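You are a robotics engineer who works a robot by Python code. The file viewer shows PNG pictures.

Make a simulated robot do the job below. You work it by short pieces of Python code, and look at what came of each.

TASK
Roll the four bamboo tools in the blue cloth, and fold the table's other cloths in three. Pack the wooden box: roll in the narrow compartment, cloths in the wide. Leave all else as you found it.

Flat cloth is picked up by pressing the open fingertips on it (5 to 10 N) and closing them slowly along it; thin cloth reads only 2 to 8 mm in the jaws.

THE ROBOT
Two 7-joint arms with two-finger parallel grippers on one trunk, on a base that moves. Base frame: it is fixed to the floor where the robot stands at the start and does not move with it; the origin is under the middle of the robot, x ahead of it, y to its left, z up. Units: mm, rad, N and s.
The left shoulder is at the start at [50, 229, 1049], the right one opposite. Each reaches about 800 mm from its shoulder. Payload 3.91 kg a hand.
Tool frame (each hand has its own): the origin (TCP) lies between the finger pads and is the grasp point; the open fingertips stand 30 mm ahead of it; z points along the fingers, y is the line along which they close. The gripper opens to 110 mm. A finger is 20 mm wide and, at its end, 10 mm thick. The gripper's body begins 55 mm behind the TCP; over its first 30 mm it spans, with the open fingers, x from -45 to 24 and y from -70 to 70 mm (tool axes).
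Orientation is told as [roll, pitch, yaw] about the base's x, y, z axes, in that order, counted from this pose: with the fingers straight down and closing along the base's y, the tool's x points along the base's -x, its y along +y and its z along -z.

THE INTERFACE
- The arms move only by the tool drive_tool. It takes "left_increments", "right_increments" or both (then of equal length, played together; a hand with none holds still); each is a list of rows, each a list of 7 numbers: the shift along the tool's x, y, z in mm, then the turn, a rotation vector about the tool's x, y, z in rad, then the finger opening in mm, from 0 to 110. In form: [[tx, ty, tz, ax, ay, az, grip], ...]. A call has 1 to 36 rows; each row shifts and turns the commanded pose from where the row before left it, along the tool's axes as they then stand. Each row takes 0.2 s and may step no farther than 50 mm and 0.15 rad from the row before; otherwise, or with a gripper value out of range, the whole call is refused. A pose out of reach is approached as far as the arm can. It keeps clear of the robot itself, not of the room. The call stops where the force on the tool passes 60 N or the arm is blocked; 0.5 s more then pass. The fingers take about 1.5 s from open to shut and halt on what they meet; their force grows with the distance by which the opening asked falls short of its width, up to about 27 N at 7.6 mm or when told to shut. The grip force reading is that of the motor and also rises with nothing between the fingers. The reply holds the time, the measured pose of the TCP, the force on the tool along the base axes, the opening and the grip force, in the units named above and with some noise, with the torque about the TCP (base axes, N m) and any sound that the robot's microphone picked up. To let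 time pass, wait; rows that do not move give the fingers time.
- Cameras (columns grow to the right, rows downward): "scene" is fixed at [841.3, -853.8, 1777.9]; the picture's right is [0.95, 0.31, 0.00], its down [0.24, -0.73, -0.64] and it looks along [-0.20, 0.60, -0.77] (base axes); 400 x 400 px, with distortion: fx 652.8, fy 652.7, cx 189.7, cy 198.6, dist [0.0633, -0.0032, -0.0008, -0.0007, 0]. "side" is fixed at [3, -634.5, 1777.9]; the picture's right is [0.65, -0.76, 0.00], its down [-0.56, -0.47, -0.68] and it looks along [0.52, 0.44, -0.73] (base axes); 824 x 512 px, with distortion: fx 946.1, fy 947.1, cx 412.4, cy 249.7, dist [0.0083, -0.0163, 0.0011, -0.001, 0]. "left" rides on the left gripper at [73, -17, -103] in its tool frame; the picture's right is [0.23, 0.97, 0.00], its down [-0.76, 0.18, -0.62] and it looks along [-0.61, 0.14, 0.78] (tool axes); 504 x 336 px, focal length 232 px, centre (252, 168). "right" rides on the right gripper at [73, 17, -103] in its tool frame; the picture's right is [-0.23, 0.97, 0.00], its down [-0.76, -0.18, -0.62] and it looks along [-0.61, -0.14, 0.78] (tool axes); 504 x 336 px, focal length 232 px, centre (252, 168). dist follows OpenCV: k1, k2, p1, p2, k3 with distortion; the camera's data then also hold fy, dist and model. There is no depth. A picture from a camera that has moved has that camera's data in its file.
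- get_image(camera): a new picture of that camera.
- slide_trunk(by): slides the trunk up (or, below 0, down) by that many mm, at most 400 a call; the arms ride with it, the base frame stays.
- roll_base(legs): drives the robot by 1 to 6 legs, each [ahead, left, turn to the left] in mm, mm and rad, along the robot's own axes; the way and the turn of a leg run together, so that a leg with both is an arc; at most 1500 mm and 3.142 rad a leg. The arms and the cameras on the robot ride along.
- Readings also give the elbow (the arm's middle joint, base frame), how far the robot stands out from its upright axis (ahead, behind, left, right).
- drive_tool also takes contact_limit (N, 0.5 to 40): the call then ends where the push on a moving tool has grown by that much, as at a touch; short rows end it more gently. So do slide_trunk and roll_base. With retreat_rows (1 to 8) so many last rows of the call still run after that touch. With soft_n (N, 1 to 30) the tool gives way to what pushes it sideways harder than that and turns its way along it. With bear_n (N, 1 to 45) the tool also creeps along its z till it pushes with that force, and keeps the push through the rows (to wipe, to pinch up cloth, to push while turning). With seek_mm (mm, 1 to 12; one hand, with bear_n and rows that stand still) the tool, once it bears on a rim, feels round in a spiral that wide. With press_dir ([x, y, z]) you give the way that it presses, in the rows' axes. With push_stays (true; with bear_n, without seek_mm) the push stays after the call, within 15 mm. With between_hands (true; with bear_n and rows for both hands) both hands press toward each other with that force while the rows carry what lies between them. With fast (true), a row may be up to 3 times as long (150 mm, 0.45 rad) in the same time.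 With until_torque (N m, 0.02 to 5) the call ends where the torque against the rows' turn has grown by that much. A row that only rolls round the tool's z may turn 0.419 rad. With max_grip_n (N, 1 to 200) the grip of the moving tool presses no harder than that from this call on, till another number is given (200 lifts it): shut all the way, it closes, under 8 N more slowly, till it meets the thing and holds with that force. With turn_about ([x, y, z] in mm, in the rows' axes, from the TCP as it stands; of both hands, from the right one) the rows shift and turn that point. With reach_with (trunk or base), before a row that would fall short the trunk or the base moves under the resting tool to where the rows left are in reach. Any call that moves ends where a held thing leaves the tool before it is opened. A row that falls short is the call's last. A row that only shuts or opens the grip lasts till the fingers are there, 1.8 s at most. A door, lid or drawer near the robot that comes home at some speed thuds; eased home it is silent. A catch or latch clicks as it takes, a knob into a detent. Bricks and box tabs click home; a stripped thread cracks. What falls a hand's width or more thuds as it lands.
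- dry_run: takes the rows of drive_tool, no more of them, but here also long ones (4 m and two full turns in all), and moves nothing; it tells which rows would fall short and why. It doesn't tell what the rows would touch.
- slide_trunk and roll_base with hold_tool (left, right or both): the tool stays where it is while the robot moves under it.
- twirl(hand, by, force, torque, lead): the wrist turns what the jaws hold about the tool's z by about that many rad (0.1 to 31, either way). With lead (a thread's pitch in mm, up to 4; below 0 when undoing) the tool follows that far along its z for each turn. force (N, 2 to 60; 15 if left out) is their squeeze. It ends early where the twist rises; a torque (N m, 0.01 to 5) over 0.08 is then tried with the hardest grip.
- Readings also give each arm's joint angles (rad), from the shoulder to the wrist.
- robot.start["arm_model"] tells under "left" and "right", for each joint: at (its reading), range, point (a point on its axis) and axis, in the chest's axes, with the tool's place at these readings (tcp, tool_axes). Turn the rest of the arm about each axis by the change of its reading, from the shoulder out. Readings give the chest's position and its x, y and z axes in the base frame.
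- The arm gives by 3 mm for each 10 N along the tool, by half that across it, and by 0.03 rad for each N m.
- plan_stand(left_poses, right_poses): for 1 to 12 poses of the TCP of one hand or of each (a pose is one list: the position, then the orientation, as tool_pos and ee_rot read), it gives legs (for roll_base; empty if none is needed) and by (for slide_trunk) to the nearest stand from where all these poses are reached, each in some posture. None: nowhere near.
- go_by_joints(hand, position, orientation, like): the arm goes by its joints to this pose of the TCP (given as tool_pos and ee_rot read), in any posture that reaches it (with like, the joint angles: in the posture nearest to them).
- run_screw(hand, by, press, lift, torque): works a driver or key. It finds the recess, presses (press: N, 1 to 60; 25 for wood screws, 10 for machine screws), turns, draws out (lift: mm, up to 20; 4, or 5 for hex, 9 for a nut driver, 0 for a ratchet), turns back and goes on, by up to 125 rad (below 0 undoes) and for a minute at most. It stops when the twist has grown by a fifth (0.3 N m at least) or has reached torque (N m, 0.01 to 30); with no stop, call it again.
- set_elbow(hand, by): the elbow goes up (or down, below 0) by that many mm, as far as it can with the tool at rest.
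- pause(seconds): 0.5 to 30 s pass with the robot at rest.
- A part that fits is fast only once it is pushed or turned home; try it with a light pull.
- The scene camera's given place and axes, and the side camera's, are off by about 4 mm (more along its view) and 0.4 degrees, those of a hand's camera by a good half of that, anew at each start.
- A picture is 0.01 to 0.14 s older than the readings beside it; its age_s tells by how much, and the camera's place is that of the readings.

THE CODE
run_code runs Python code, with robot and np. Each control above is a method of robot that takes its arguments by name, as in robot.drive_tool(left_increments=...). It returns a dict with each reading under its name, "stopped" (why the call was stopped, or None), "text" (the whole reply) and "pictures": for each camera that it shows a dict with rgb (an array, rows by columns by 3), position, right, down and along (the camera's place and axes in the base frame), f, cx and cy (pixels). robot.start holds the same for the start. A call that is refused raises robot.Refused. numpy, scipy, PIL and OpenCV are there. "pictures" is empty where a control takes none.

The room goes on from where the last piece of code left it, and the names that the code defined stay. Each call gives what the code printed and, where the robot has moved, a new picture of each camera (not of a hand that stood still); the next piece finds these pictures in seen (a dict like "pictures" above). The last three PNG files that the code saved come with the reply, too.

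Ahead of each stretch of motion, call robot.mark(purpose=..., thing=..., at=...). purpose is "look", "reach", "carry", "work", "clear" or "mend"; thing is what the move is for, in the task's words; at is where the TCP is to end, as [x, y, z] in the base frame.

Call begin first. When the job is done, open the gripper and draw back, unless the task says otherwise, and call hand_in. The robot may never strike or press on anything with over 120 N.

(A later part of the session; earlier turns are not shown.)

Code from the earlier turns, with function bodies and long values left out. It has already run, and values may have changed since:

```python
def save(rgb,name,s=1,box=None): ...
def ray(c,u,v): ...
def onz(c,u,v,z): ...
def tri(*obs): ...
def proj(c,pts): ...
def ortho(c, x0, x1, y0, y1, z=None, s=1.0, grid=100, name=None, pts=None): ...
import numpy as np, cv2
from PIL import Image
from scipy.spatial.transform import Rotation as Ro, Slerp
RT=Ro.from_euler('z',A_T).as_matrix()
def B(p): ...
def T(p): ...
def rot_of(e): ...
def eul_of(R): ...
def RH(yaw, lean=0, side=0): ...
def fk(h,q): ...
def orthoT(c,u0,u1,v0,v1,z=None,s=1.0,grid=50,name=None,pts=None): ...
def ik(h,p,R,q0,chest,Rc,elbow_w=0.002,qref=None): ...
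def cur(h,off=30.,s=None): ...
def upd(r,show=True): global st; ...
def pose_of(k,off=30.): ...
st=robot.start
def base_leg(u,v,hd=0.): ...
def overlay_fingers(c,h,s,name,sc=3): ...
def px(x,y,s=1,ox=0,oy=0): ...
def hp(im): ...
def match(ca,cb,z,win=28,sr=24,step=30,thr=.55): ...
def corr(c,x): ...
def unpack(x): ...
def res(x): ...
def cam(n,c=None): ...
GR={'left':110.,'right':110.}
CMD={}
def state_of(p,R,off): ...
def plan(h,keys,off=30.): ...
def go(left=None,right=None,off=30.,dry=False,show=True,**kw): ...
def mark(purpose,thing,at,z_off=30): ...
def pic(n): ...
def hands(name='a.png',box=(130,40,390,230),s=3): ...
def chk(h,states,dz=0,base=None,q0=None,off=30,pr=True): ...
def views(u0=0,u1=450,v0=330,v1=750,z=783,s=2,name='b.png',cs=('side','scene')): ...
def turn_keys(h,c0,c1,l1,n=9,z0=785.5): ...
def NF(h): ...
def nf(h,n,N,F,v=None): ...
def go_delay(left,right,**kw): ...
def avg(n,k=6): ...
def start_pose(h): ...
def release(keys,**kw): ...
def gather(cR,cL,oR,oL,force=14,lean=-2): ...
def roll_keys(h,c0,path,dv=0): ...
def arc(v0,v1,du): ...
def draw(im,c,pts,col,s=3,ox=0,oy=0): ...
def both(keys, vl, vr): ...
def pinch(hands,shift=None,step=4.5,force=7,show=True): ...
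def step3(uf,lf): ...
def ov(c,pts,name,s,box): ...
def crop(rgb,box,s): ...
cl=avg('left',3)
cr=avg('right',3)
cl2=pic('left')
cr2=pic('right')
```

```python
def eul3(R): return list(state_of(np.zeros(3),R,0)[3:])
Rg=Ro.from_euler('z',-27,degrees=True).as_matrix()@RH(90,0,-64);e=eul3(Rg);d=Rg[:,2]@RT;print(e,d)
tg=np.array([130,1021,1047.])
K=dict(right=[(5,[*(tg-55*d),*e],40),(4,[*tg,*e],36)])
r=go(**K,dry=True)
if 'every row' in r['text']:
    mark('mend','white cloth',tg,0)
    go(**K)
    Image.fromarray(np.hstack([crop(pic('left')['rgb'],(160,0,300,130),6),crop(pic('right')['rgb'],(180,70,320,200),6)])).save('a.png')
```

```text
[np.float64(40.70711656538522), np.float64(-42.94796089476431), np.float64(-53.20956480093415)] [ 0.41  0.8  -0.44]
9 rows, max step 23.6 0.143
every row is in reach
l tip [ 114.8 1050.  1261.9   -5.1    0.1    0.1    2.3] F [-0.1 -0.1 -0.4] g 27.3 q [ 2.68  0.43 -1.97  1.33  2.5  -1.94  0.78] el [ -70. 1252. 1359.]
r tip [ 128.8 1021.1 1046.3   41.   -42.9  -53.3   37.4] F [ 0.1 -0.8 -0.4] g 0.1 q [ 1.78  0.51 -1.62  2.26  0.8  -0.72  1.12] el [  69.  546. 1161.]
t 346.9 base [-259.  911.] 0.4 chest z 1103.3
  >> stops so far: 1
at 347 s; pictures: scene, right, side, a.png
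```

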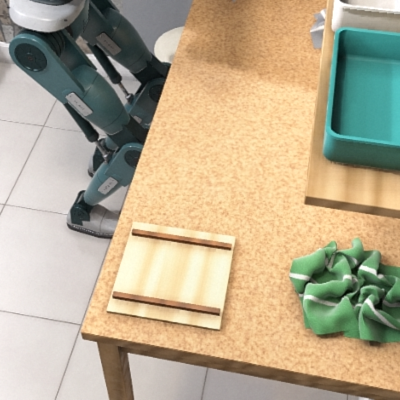

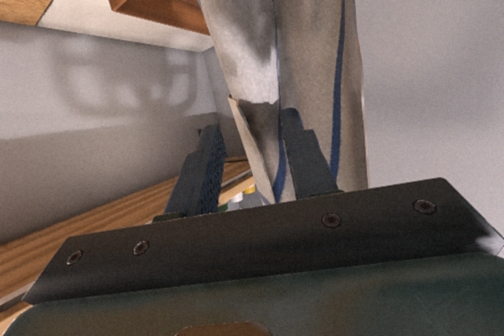

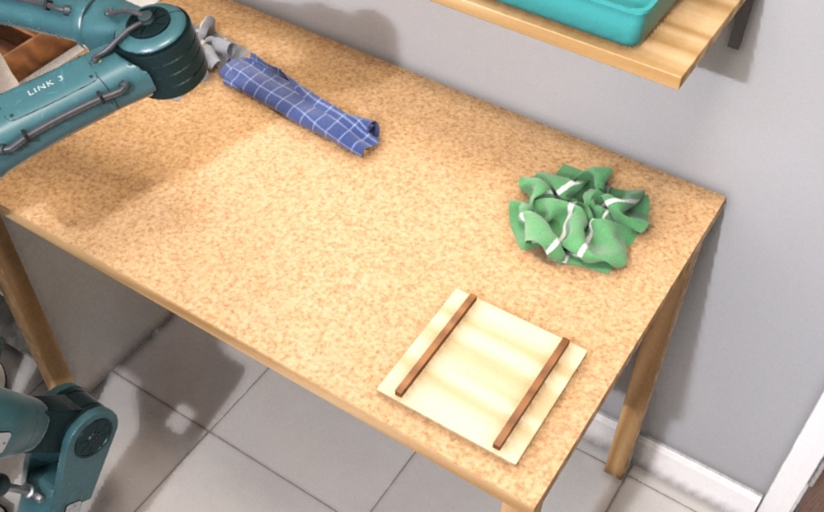

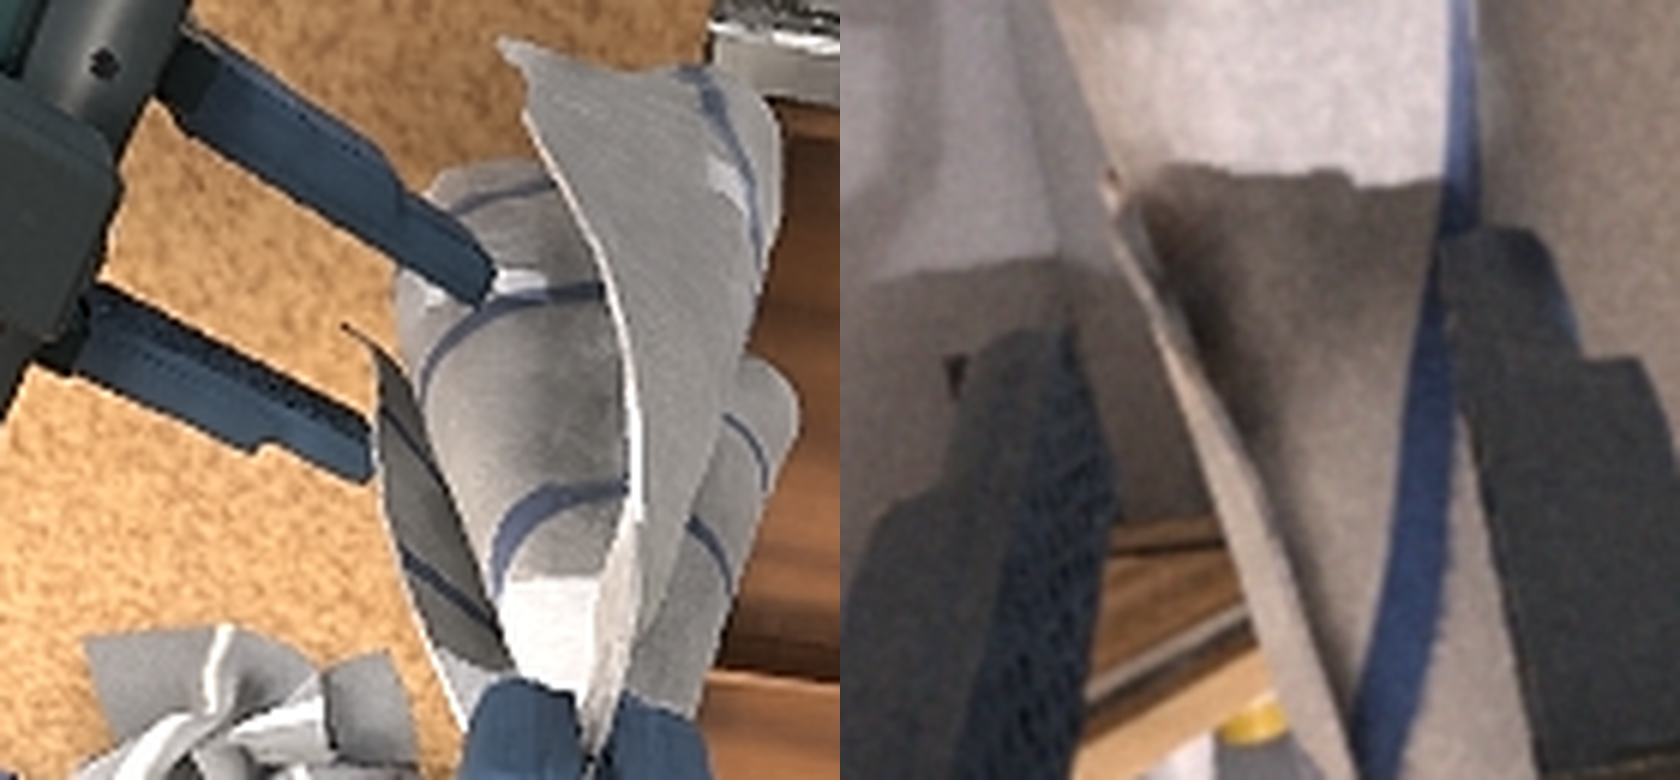

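```python
cl=pic('left');cr=pic('right')
def intool(h,p):
    R=rot_of(st[h+'_ee_rot']);return (R.T@(p-np.array(st[h+'_tool_pos']))).round(1)
for a,b in (((217,53.7),(246.2,142.8)),((217,53.7),(238,128)),((217,53.7),(230,108))):
    p,e_=tri((cl,*a),(cr,*b));print(T(p).round(1),e_,intool('right',p))
print(intool('right',B([113.5,999,1031])))
Image.fromarray(np.hstack([crop(cl['rgb'],(190,20,260,110),10),crop(cr['rgb'],(210,90,290,180),10)])).save('a.png')
```

```text
[ 121.4 1001.8 1051.8] [0.7, 0.7] [ 4.1 -2.2  9.1]
[ 123.8 1000.7 1042.7] [0.9, 0.9] [12.3 -4.8 13.2]
[ 126.1  999.7 1031.2] [0.5, 0.5] [22.6 -7.2 18.4]
[25.5  3.7 12.8]
at 349 s; pictures: a.png
```

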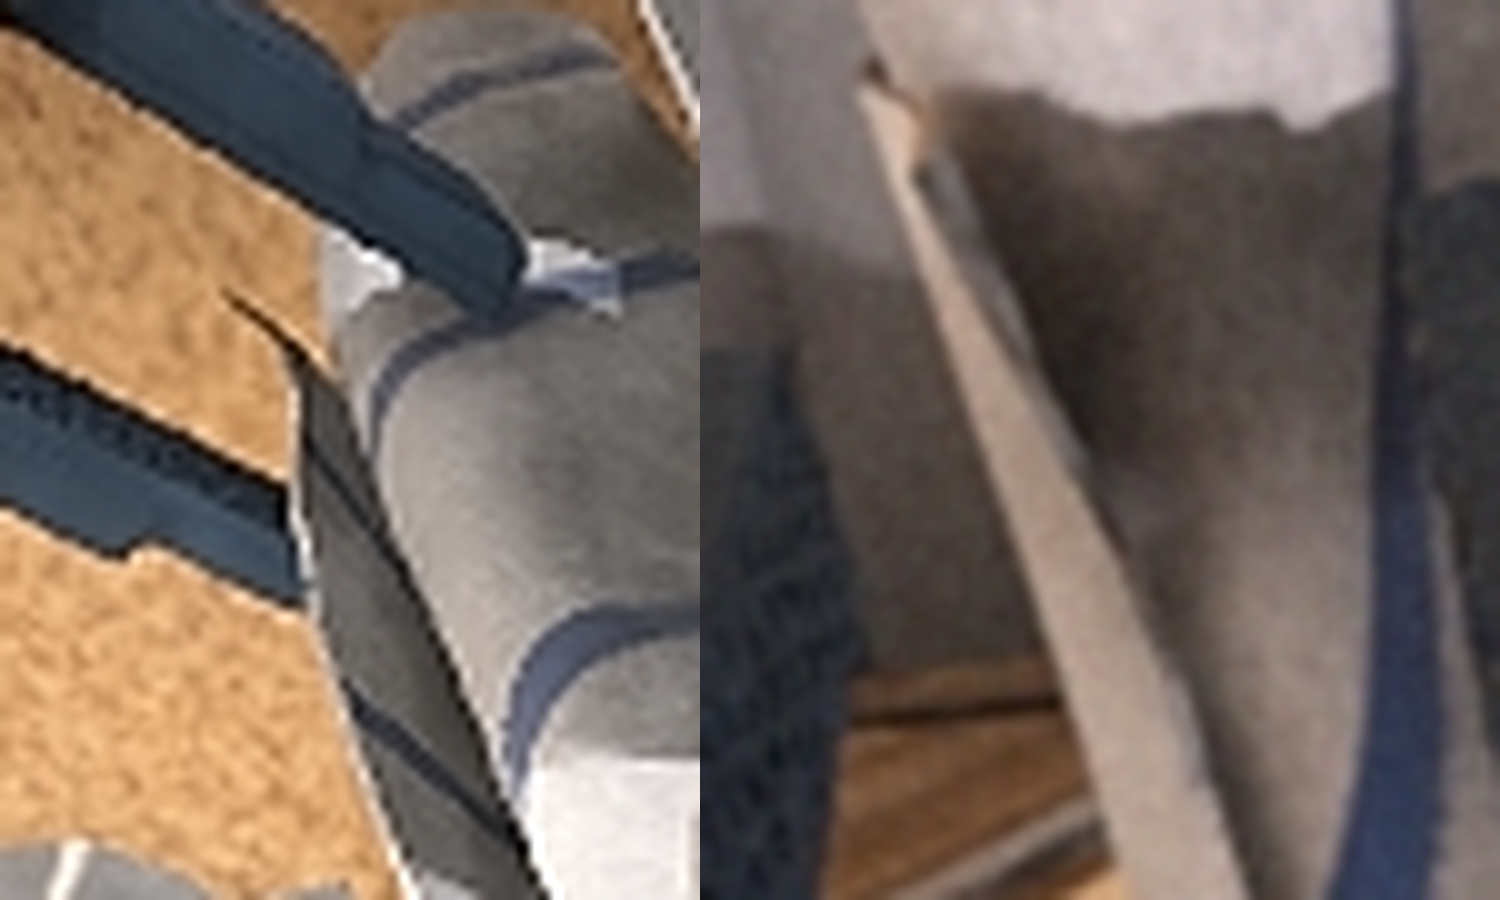

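```python
r=upd(robot.drive_tool(right_increments=[[2,-2,3,0,0,0,30],[1,-1,3,0,0,0,18],[0,0,0,0,0,0,0]]+[[0,0,0,0,0,0,0]]*3));GR['right']=0.;CMD.pop('right',None)
Image.fromarray(np.hstack([crop(pic('left')['rgb'],(160,0,300,130),6),crop(pic('right')['rgb'],(180,70,320,200),6)])).save('a.png')
```

```text
l tip [ 114.8 1050.  1261.9   -5.1    0.1    0.1    2.3] F [-0.2 -0.2 -0.6] g 26.4 q [ 2.68  0.43 -1.97  1.33  2.5  -1.94  0.78] el [ -70. 1252. 1359.]
r tip [ 134.5 1022.8 1041.7   40.9  -43.1  -53.3    3.1] F [-0.7 -0.3 -0.2] g 9.7 q [ 1.77  0.51 -1.63  2.24  0.79 -0.7   1.11] el [  70.  548. 1157.]
t 355.6 base [-259.  911.] 0.4 chest z 1103.3
  >> stops so far: 1
at 356 s; pictures: scene, right, side, a.png
```

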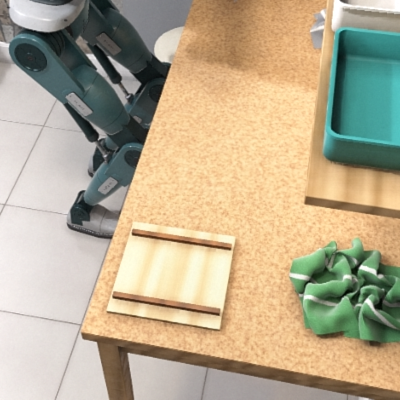

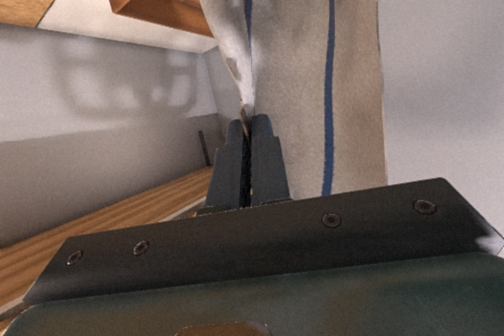

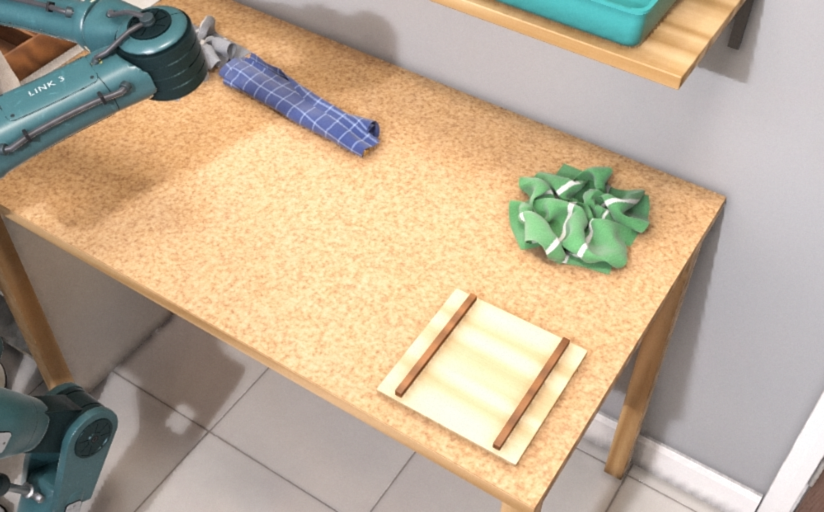

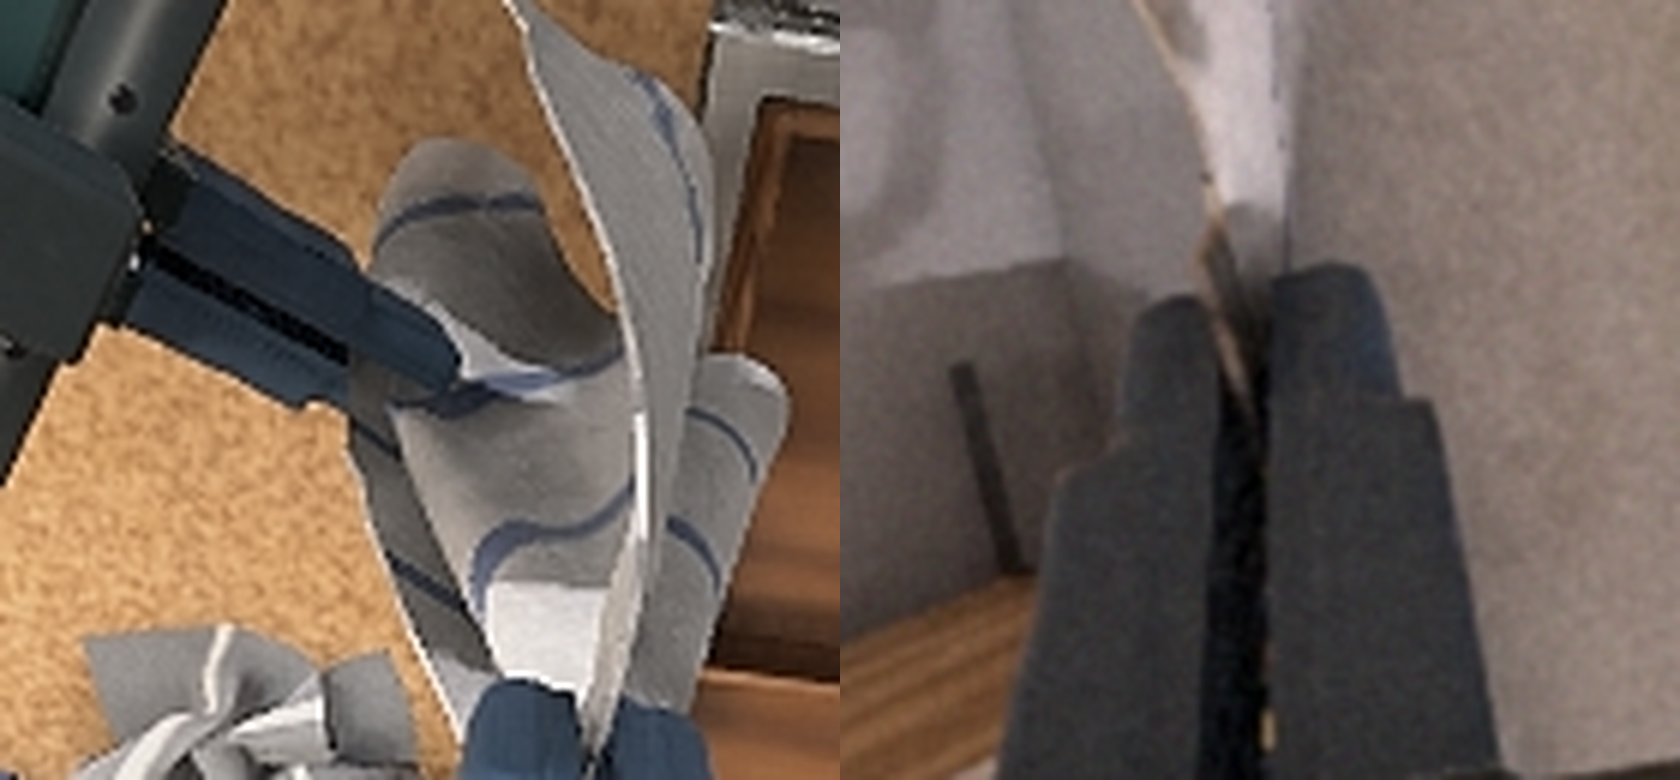

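```python
K=dict(left=[(8,[112,1060,1245,-45,0,0],0)],right=[(3,[122,985,1046,55,-32,-50],0),(5,[112,915,1085,78,-12,-40],0)])
r=go(**K,dry=True)
if 'every row' in r['text']:
    mark('work','white cloth',[112,915,1085])
    go(**K)
    hands('a.png',box=(60,0,444,240),s=2)
```

```text
8 rows, max step 21.0 0.128
every row is in reach
l tip [ 112.2 1059.9 1245.   -44.8    0.    -0.     2.3] F [ 0.1  0.1 -0.5] g 26.9 q [ 2.58  0.52 -1.82  1.43  2.41 -1.96  0.18] el [ -54. 1276. 1337.]
r tip [ 111.7  915.2 1084.7   77.8  -11.6  -40.2    3.1] F [-0.7  0.2 -1.1] g 10.1 q [ 2.1   0.75 -1.64  2.13  2.02 -0.9  -0.04] el [   2.  483. 1225.]
t 357.7 base [-259.  911.] 0.4 chest z 1104.4
  >> stops so far: 1
at 358 s; pictures: scene, right, left, side, a.png
```

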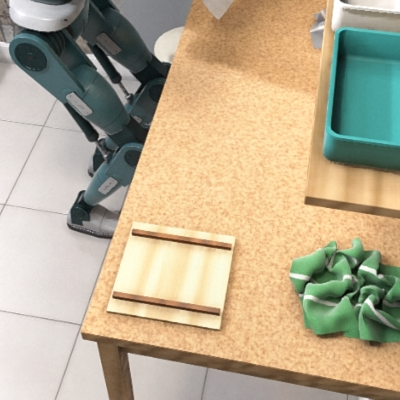

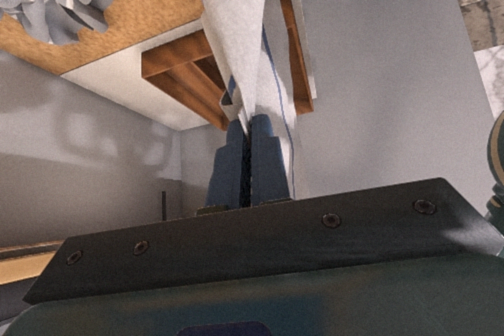

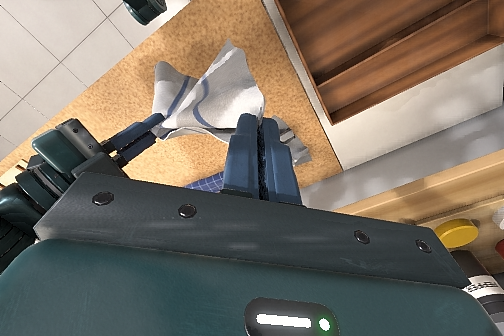

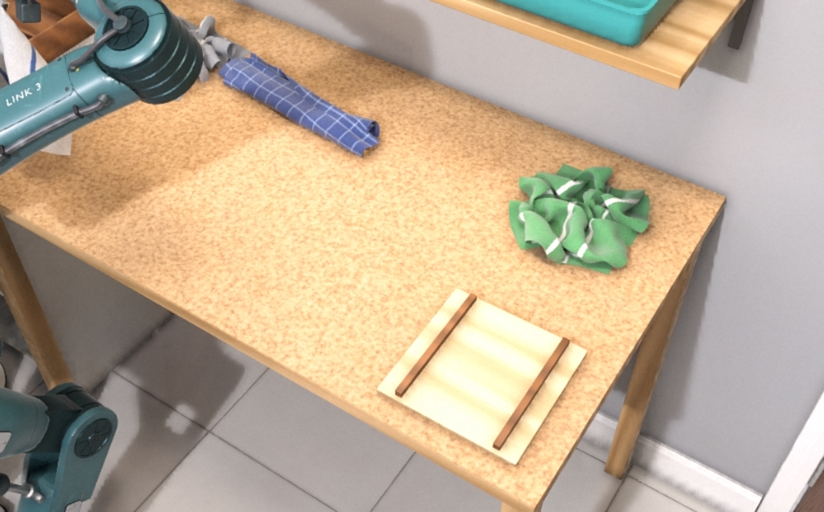

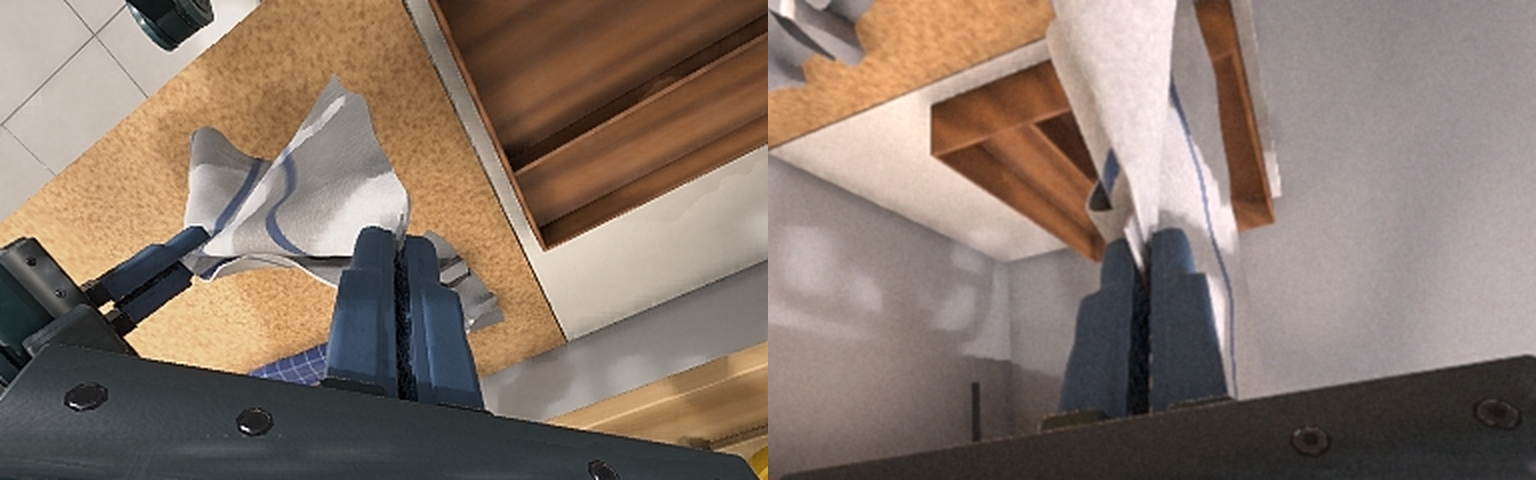

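```python
mark('mend','white cloth',[150,1013,1043],0)
go(left=[(8,[115,1050,1262,-5,0,0],0)],right=[(4,[130,975,1048,55,-32,-50],0),(4,[150,1012,1044,*e],0)],show=False)
r=upd(robot.drive_tool(right_increments=[[0,0,0,0,0,0,15]]+[[0,0,0,0,0,0,15]]*2));GR['right']=15.;CMD.pop('right',None)
Image.fromarray(np.hstack([crop(pic('left')['rgb'],(160,0,300,130),6),crop(pic('right')['rgb'],(180,70,320,200),6)])).save('a.png')
```

```text
l tip [ 114.3 1050.1 1262.    -5.     0.2   -0.     2.3] F [-0.4  0.1  0.1] g 26.8 q [ 2.67  0.44 -1.96  1.33  2.5  -1.95  0.79] el [ -69. 1252. 1358.]
r tip [ 149.3 1011.9 1043.9   40.6  -42.9  -53.1   15.1] F [-0.6 -0.6 -0.3] g 0.2 q [ 1.84  0.55 -1.69  2.21  0.83 -0.62  1.1 ] el [  62.  536. 1173.]
t 366.2 base [-259.  911.] 0.4 chest z 1103.3
  >> stops so far: 1
at 366 s; pictures: scene, right, left, side, a.png
```

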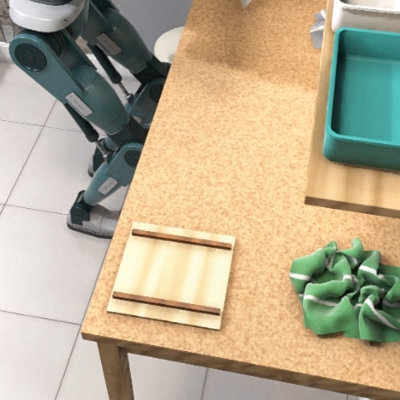

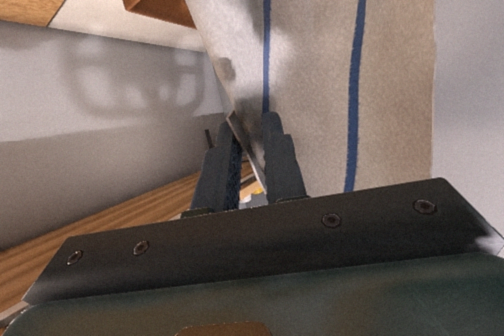

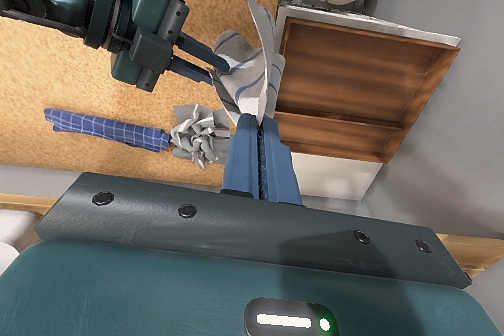

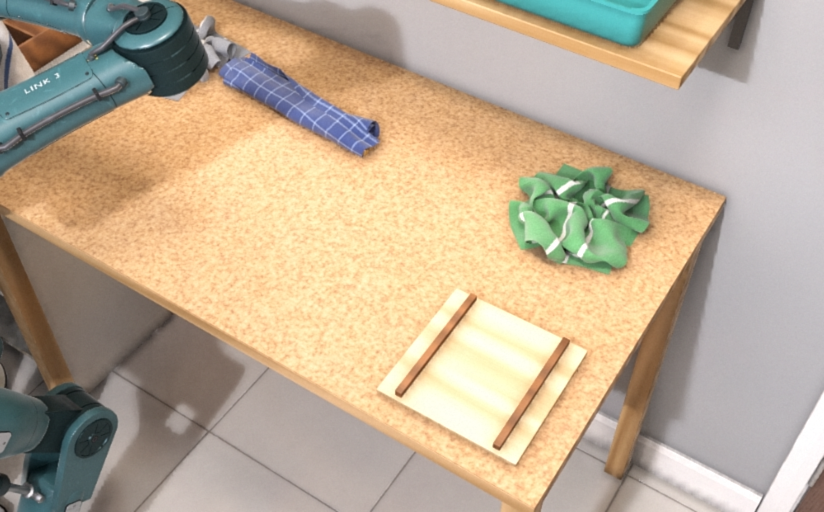

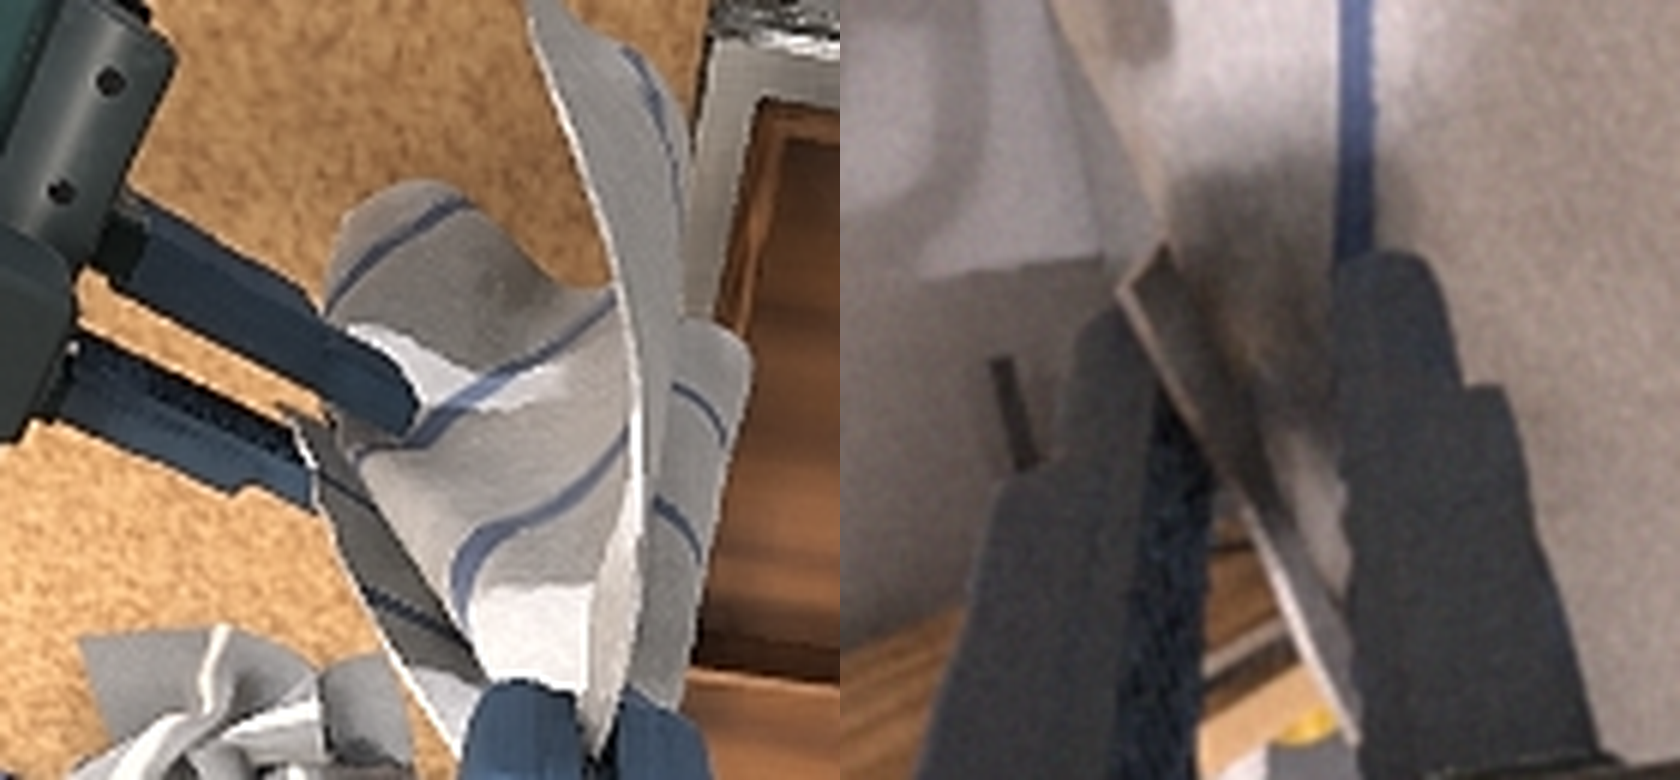

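```python
r=upd(robot.drive_tool(right_increments=[[0,-3,-4,0,0,0,15],[0,-3,-5,0,0,0,15]]));CMD.pop('right',None)
```

```text
l tip [ 114.3 1049.9 1262.    -4.9    0.2   -0.     2.3] F [-0.1 -0.1 -0.1] g 27.2 q [ 2.67  0.44 -1.96  1.33  2.5  -1.94  0.79] el [ -70. 1253. 1358.]
r tip [ 151.7 1001.7 1047.7   40.6  -42.9  -53.1   15.1] F [-0.8 -0.2 -0.5] g 0.1 q [ 1.87  0.58 -1.72  2.22  0.86 -0.58  1.08] el [  54.  527. 1181.]
t 367.0 base [-259.  911.] 0.4 chest z 1104.0
  >> stops so far: 1
at 367 s; pictures: scene, right, side
```

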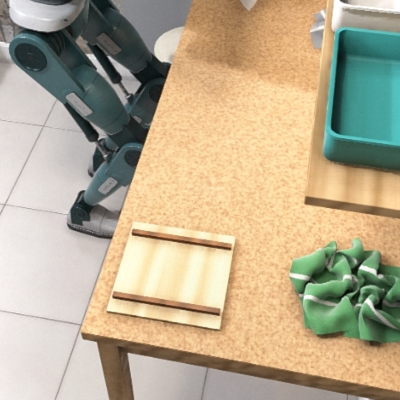

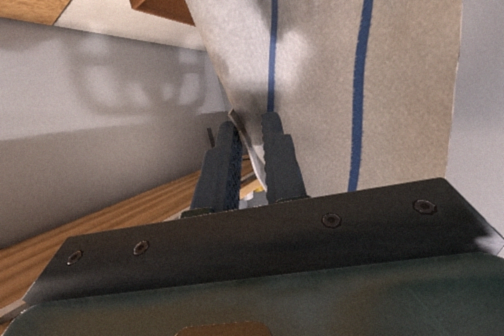

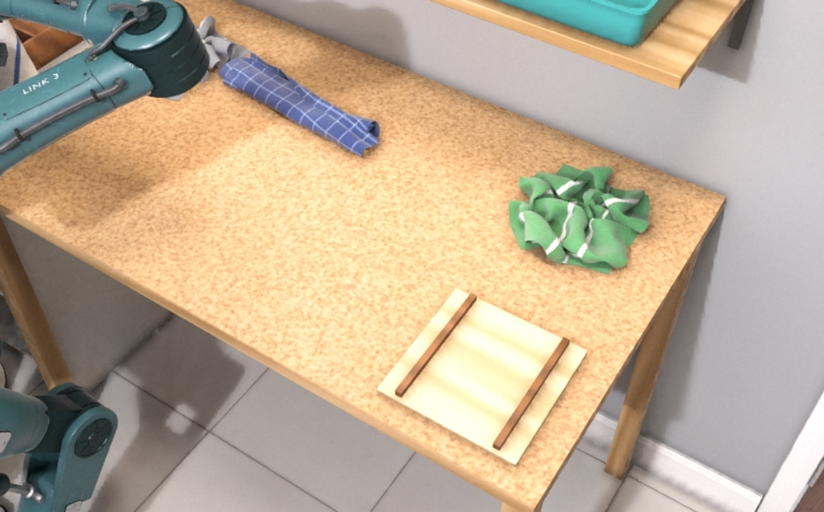

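```python
cl=pic('left');cr=pic('right')
Image.fromarray(np.hstack([crop(cl['rgb'],(180,30,270,120),10),crop(cr['rgb'],(205,90,295,180),10)])).save('a.png')
```

```text
at 370 s; pictures: a.png
```

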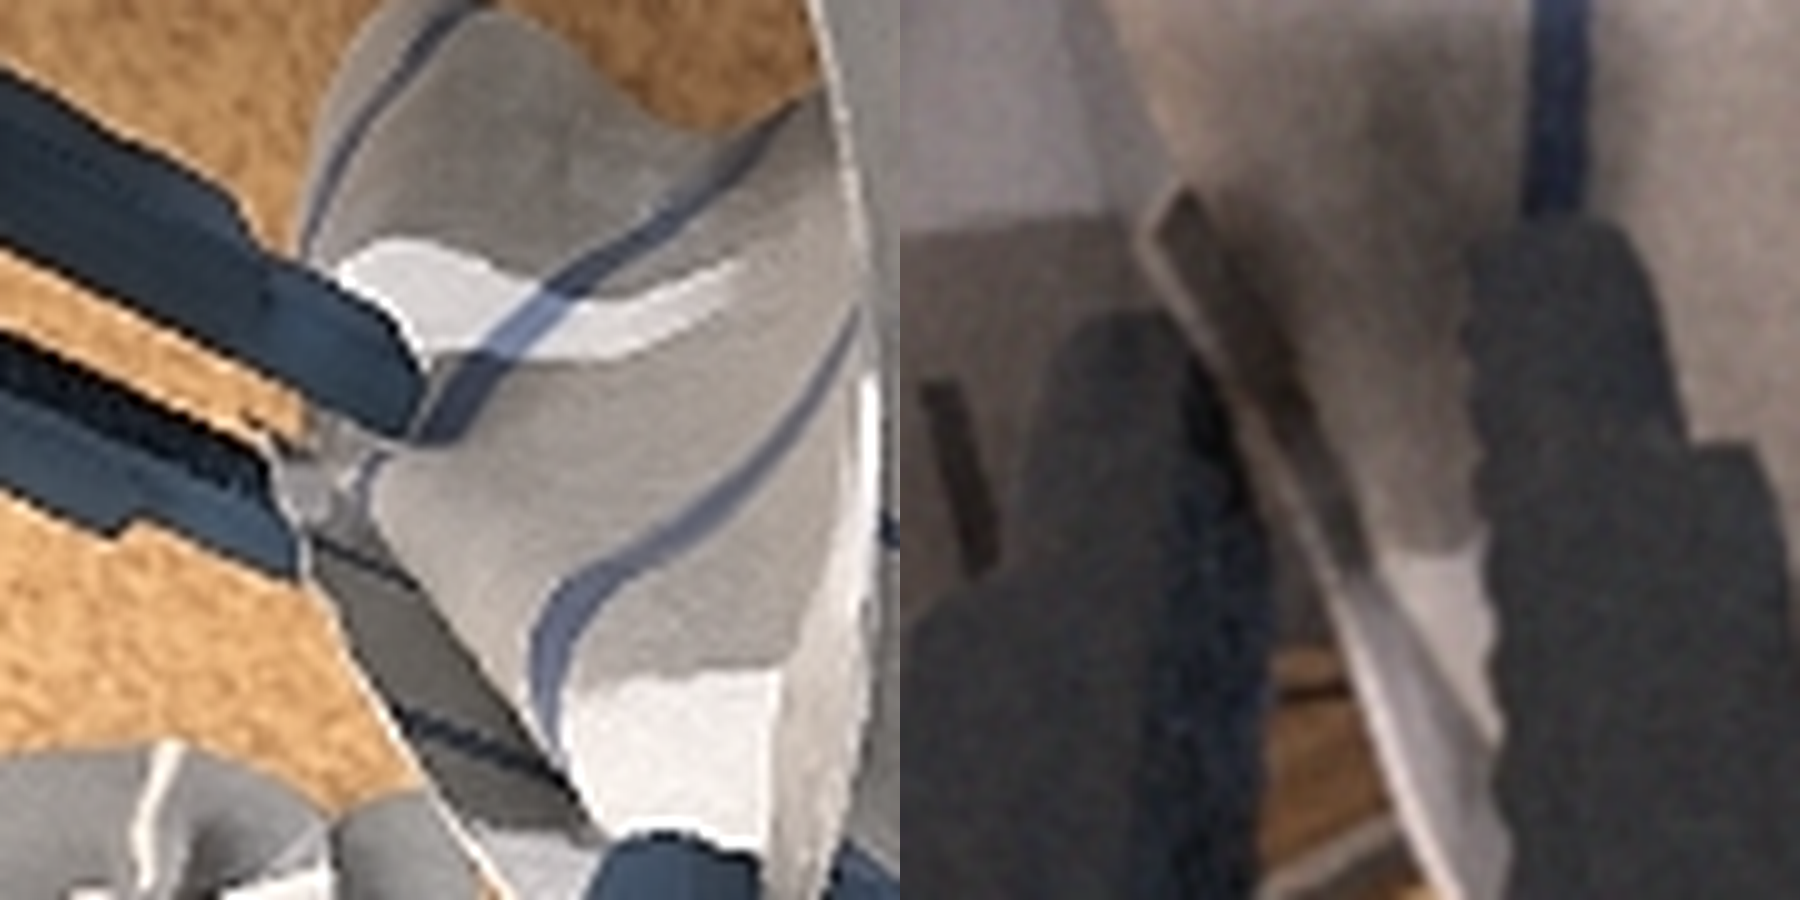

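```python
r=upd(robot.drive_tool(right_increments=[[0,9,-4,0,0,0,20],[0,8,-10,0,0,0,20],[0,3,-12,0,0,0,20]]));GR['right']=20.;CMD.pop('right',None)
```

```text
l tip [ 114.2 1049.9 1262.    -5.     0.2   -0.     2.3] F [-0.3 -0.2 -0.2] g 26.7 q [ 2.67  0.44 -1.96  1.33  2.5  -1.94  0.79] el [ -69. 1252. 1358.]
r tip [ 122.7  989.8 1059.6   40.6  -42.9  -53.1   20.2] F [-0.7 -0.4 -0.5] g 0.1 q [ 1.9   0.63 -1.68  2.33  0.87 -0.65  1.13] el [  45.  516. 1186.]
t 371.3 base [-259.  911.] 0.4 chest z 1103.9
  >> stops so far: 1
at 371 s; pictures: scene, right, side
```

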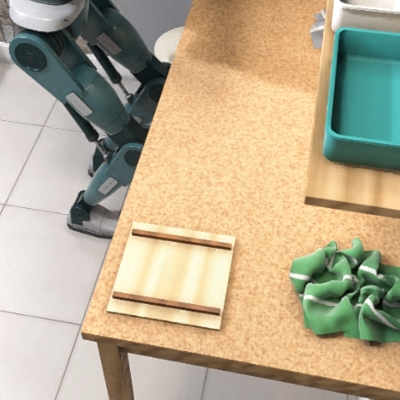

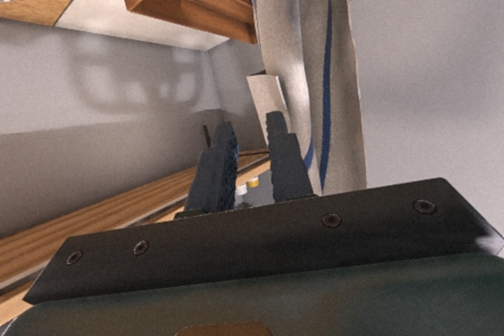

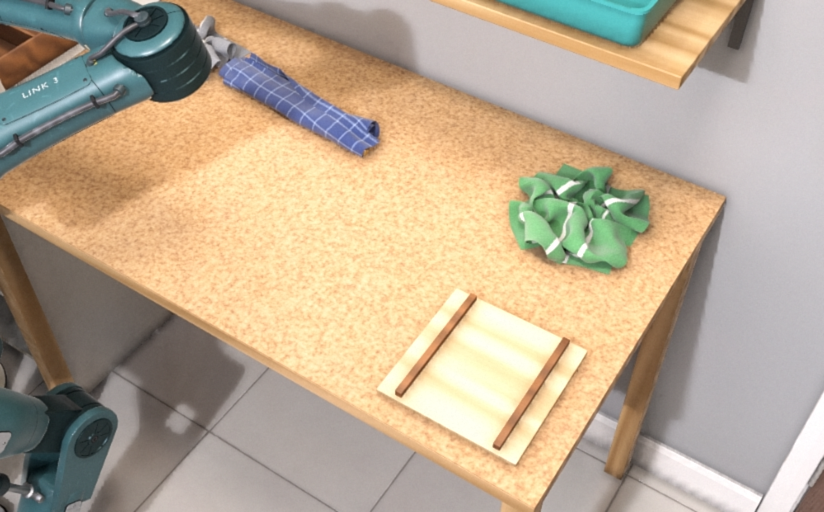

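```python
for i in range(4): cl=pic('left');cr=pic('right')
Image.fromarray(np.hstack([crop(cl['rgb'],(180,10,270,100),10),crop(cr['rgb'],(205,70,295,160),10)])).save('a.png')
```

```text
at 375 s; pictures: a.png
```

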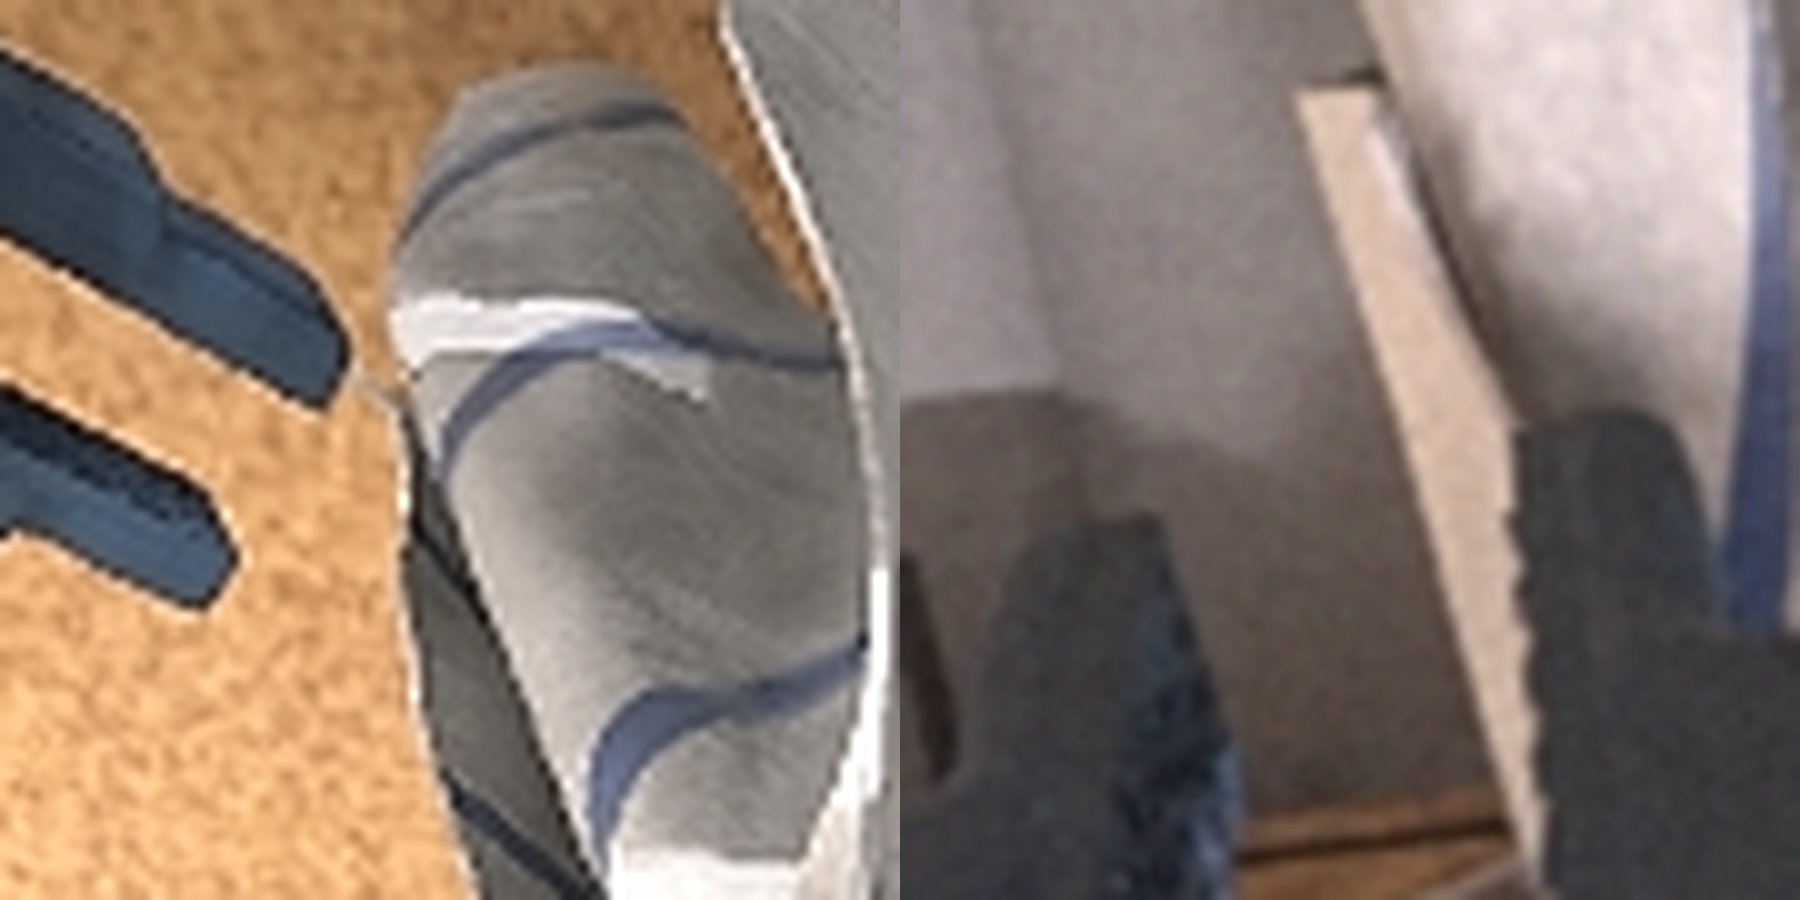

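```python
cl=pic('left');cr=pic('right')
Image.fromarray(np.hstack([crop(cl['rgb'],(180,10,270,100),10),crop(cr['rgb'],(205,70,295,160),10)])).save('a.png')
for a,b in (((215,47),(251.5,82)),((215,47),(253,79))):
    p,e_=tri((cl,*a),(cr,*b));print(T(p).round(1),e_,intool('right',p))
```

```text
[ 118.5  996.5 1029. ] [1.1, 1.1] [25.7  6.6 47.2]
[ 118.2  996.8 1027.6] [0.3, 0.3] [26.9  7.1 47.8]
at 376 s; pictures: a.png
```

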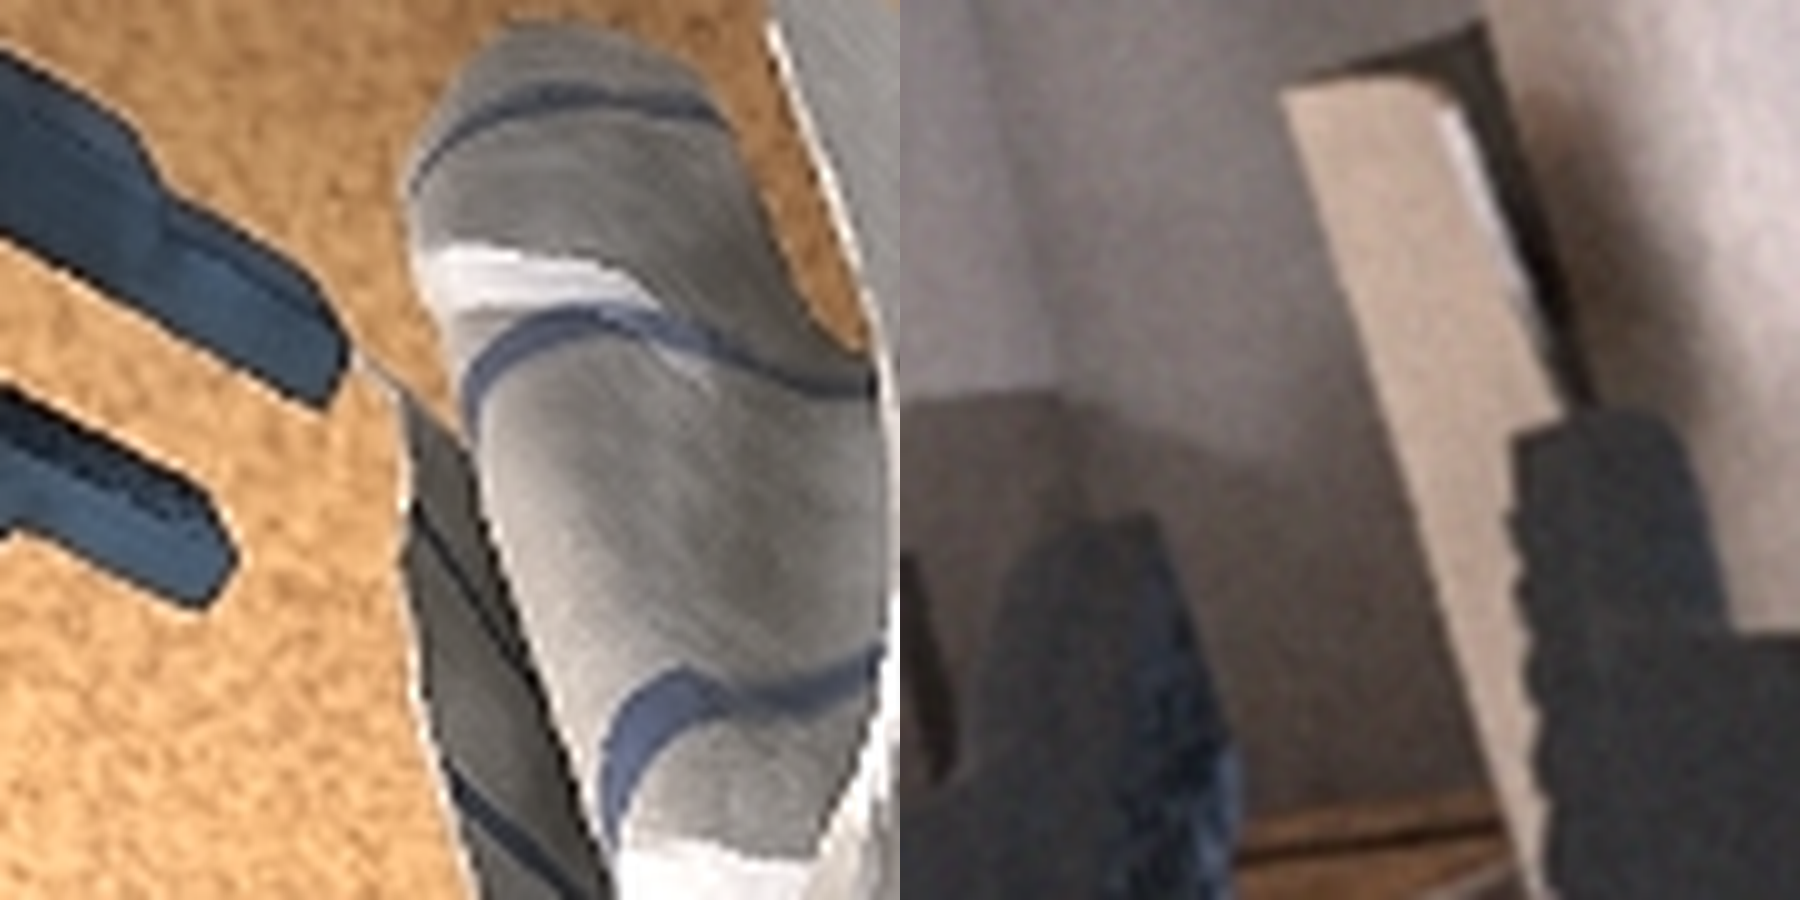

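```python
p,e_=tri((cl,214.8,44.8),(cr,259,80));cp=T(p);print(cp,e_)
Rg=Ro.from_euler('z',-40,degrees=True).as_matrix()@RH(90,0,-66);e=eul3(Rg);ax=Rg.T@RT;print(e,ax)
edge=cp+np.array([0,3,19.])
tg=edge+20*ax[2]-5*ax[1];print(tg)
K=dict(right=[(3,[*(tg-30*ax[2]),*e],18),(4,[*tg,*e],18)])
r=go(**K,dry=True)
if 'every row' in r['text']:
    mark('mend','white cloth',tg,0)
    go(**K)
    cl=pic('left');cr=pic('right')
    Image.fromarray(np.hstack([crop(cl['rgb'],(180,10,270,100),10),crop(cr['rgb'],(205,80,295,170),10)])).save('a.png')
```

```text
[ 114.54  996.85 1029.4 ] [0.2, 0.2]
[np.float64(25.860853279297473), np.float64(-55.29147906417607), np.float64(-44.41227731625729)] [[-0.26 -0.31 -0.91]
 [-0.77  0.64  0.  ]
 [ 0.59  0.7  -0.41]]
[ 130.12 1010.63 1040.27]
7 rows, max step 10.2 0.11
every row is in reach
l tip [ 114.2 1050.  1262.1   -5.     0.2   -0.     2.3] F [-0.3  0.  -0.1] g 26.9 q [ 2.67  0.43 -1.96  1.33  2.5  -1.95  0.79] el [ -69. 1251. 1358.]
r tip [ 130.6 1010.8 1040.2   26.2  -55.2  -44.6   17.2] F [-0.5 -0.4 -0.2] g 0.1 q [ 1.79  0.44 -1.65  2.35  0.57 -1.02  1.45] el [  78.  568. 1164.]
t 378.2 base [-259.  911.] 0.4 chest z 1102.5
  >> stops so far: 1
at 379 s; pictures: scene, right, side, a.png
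```

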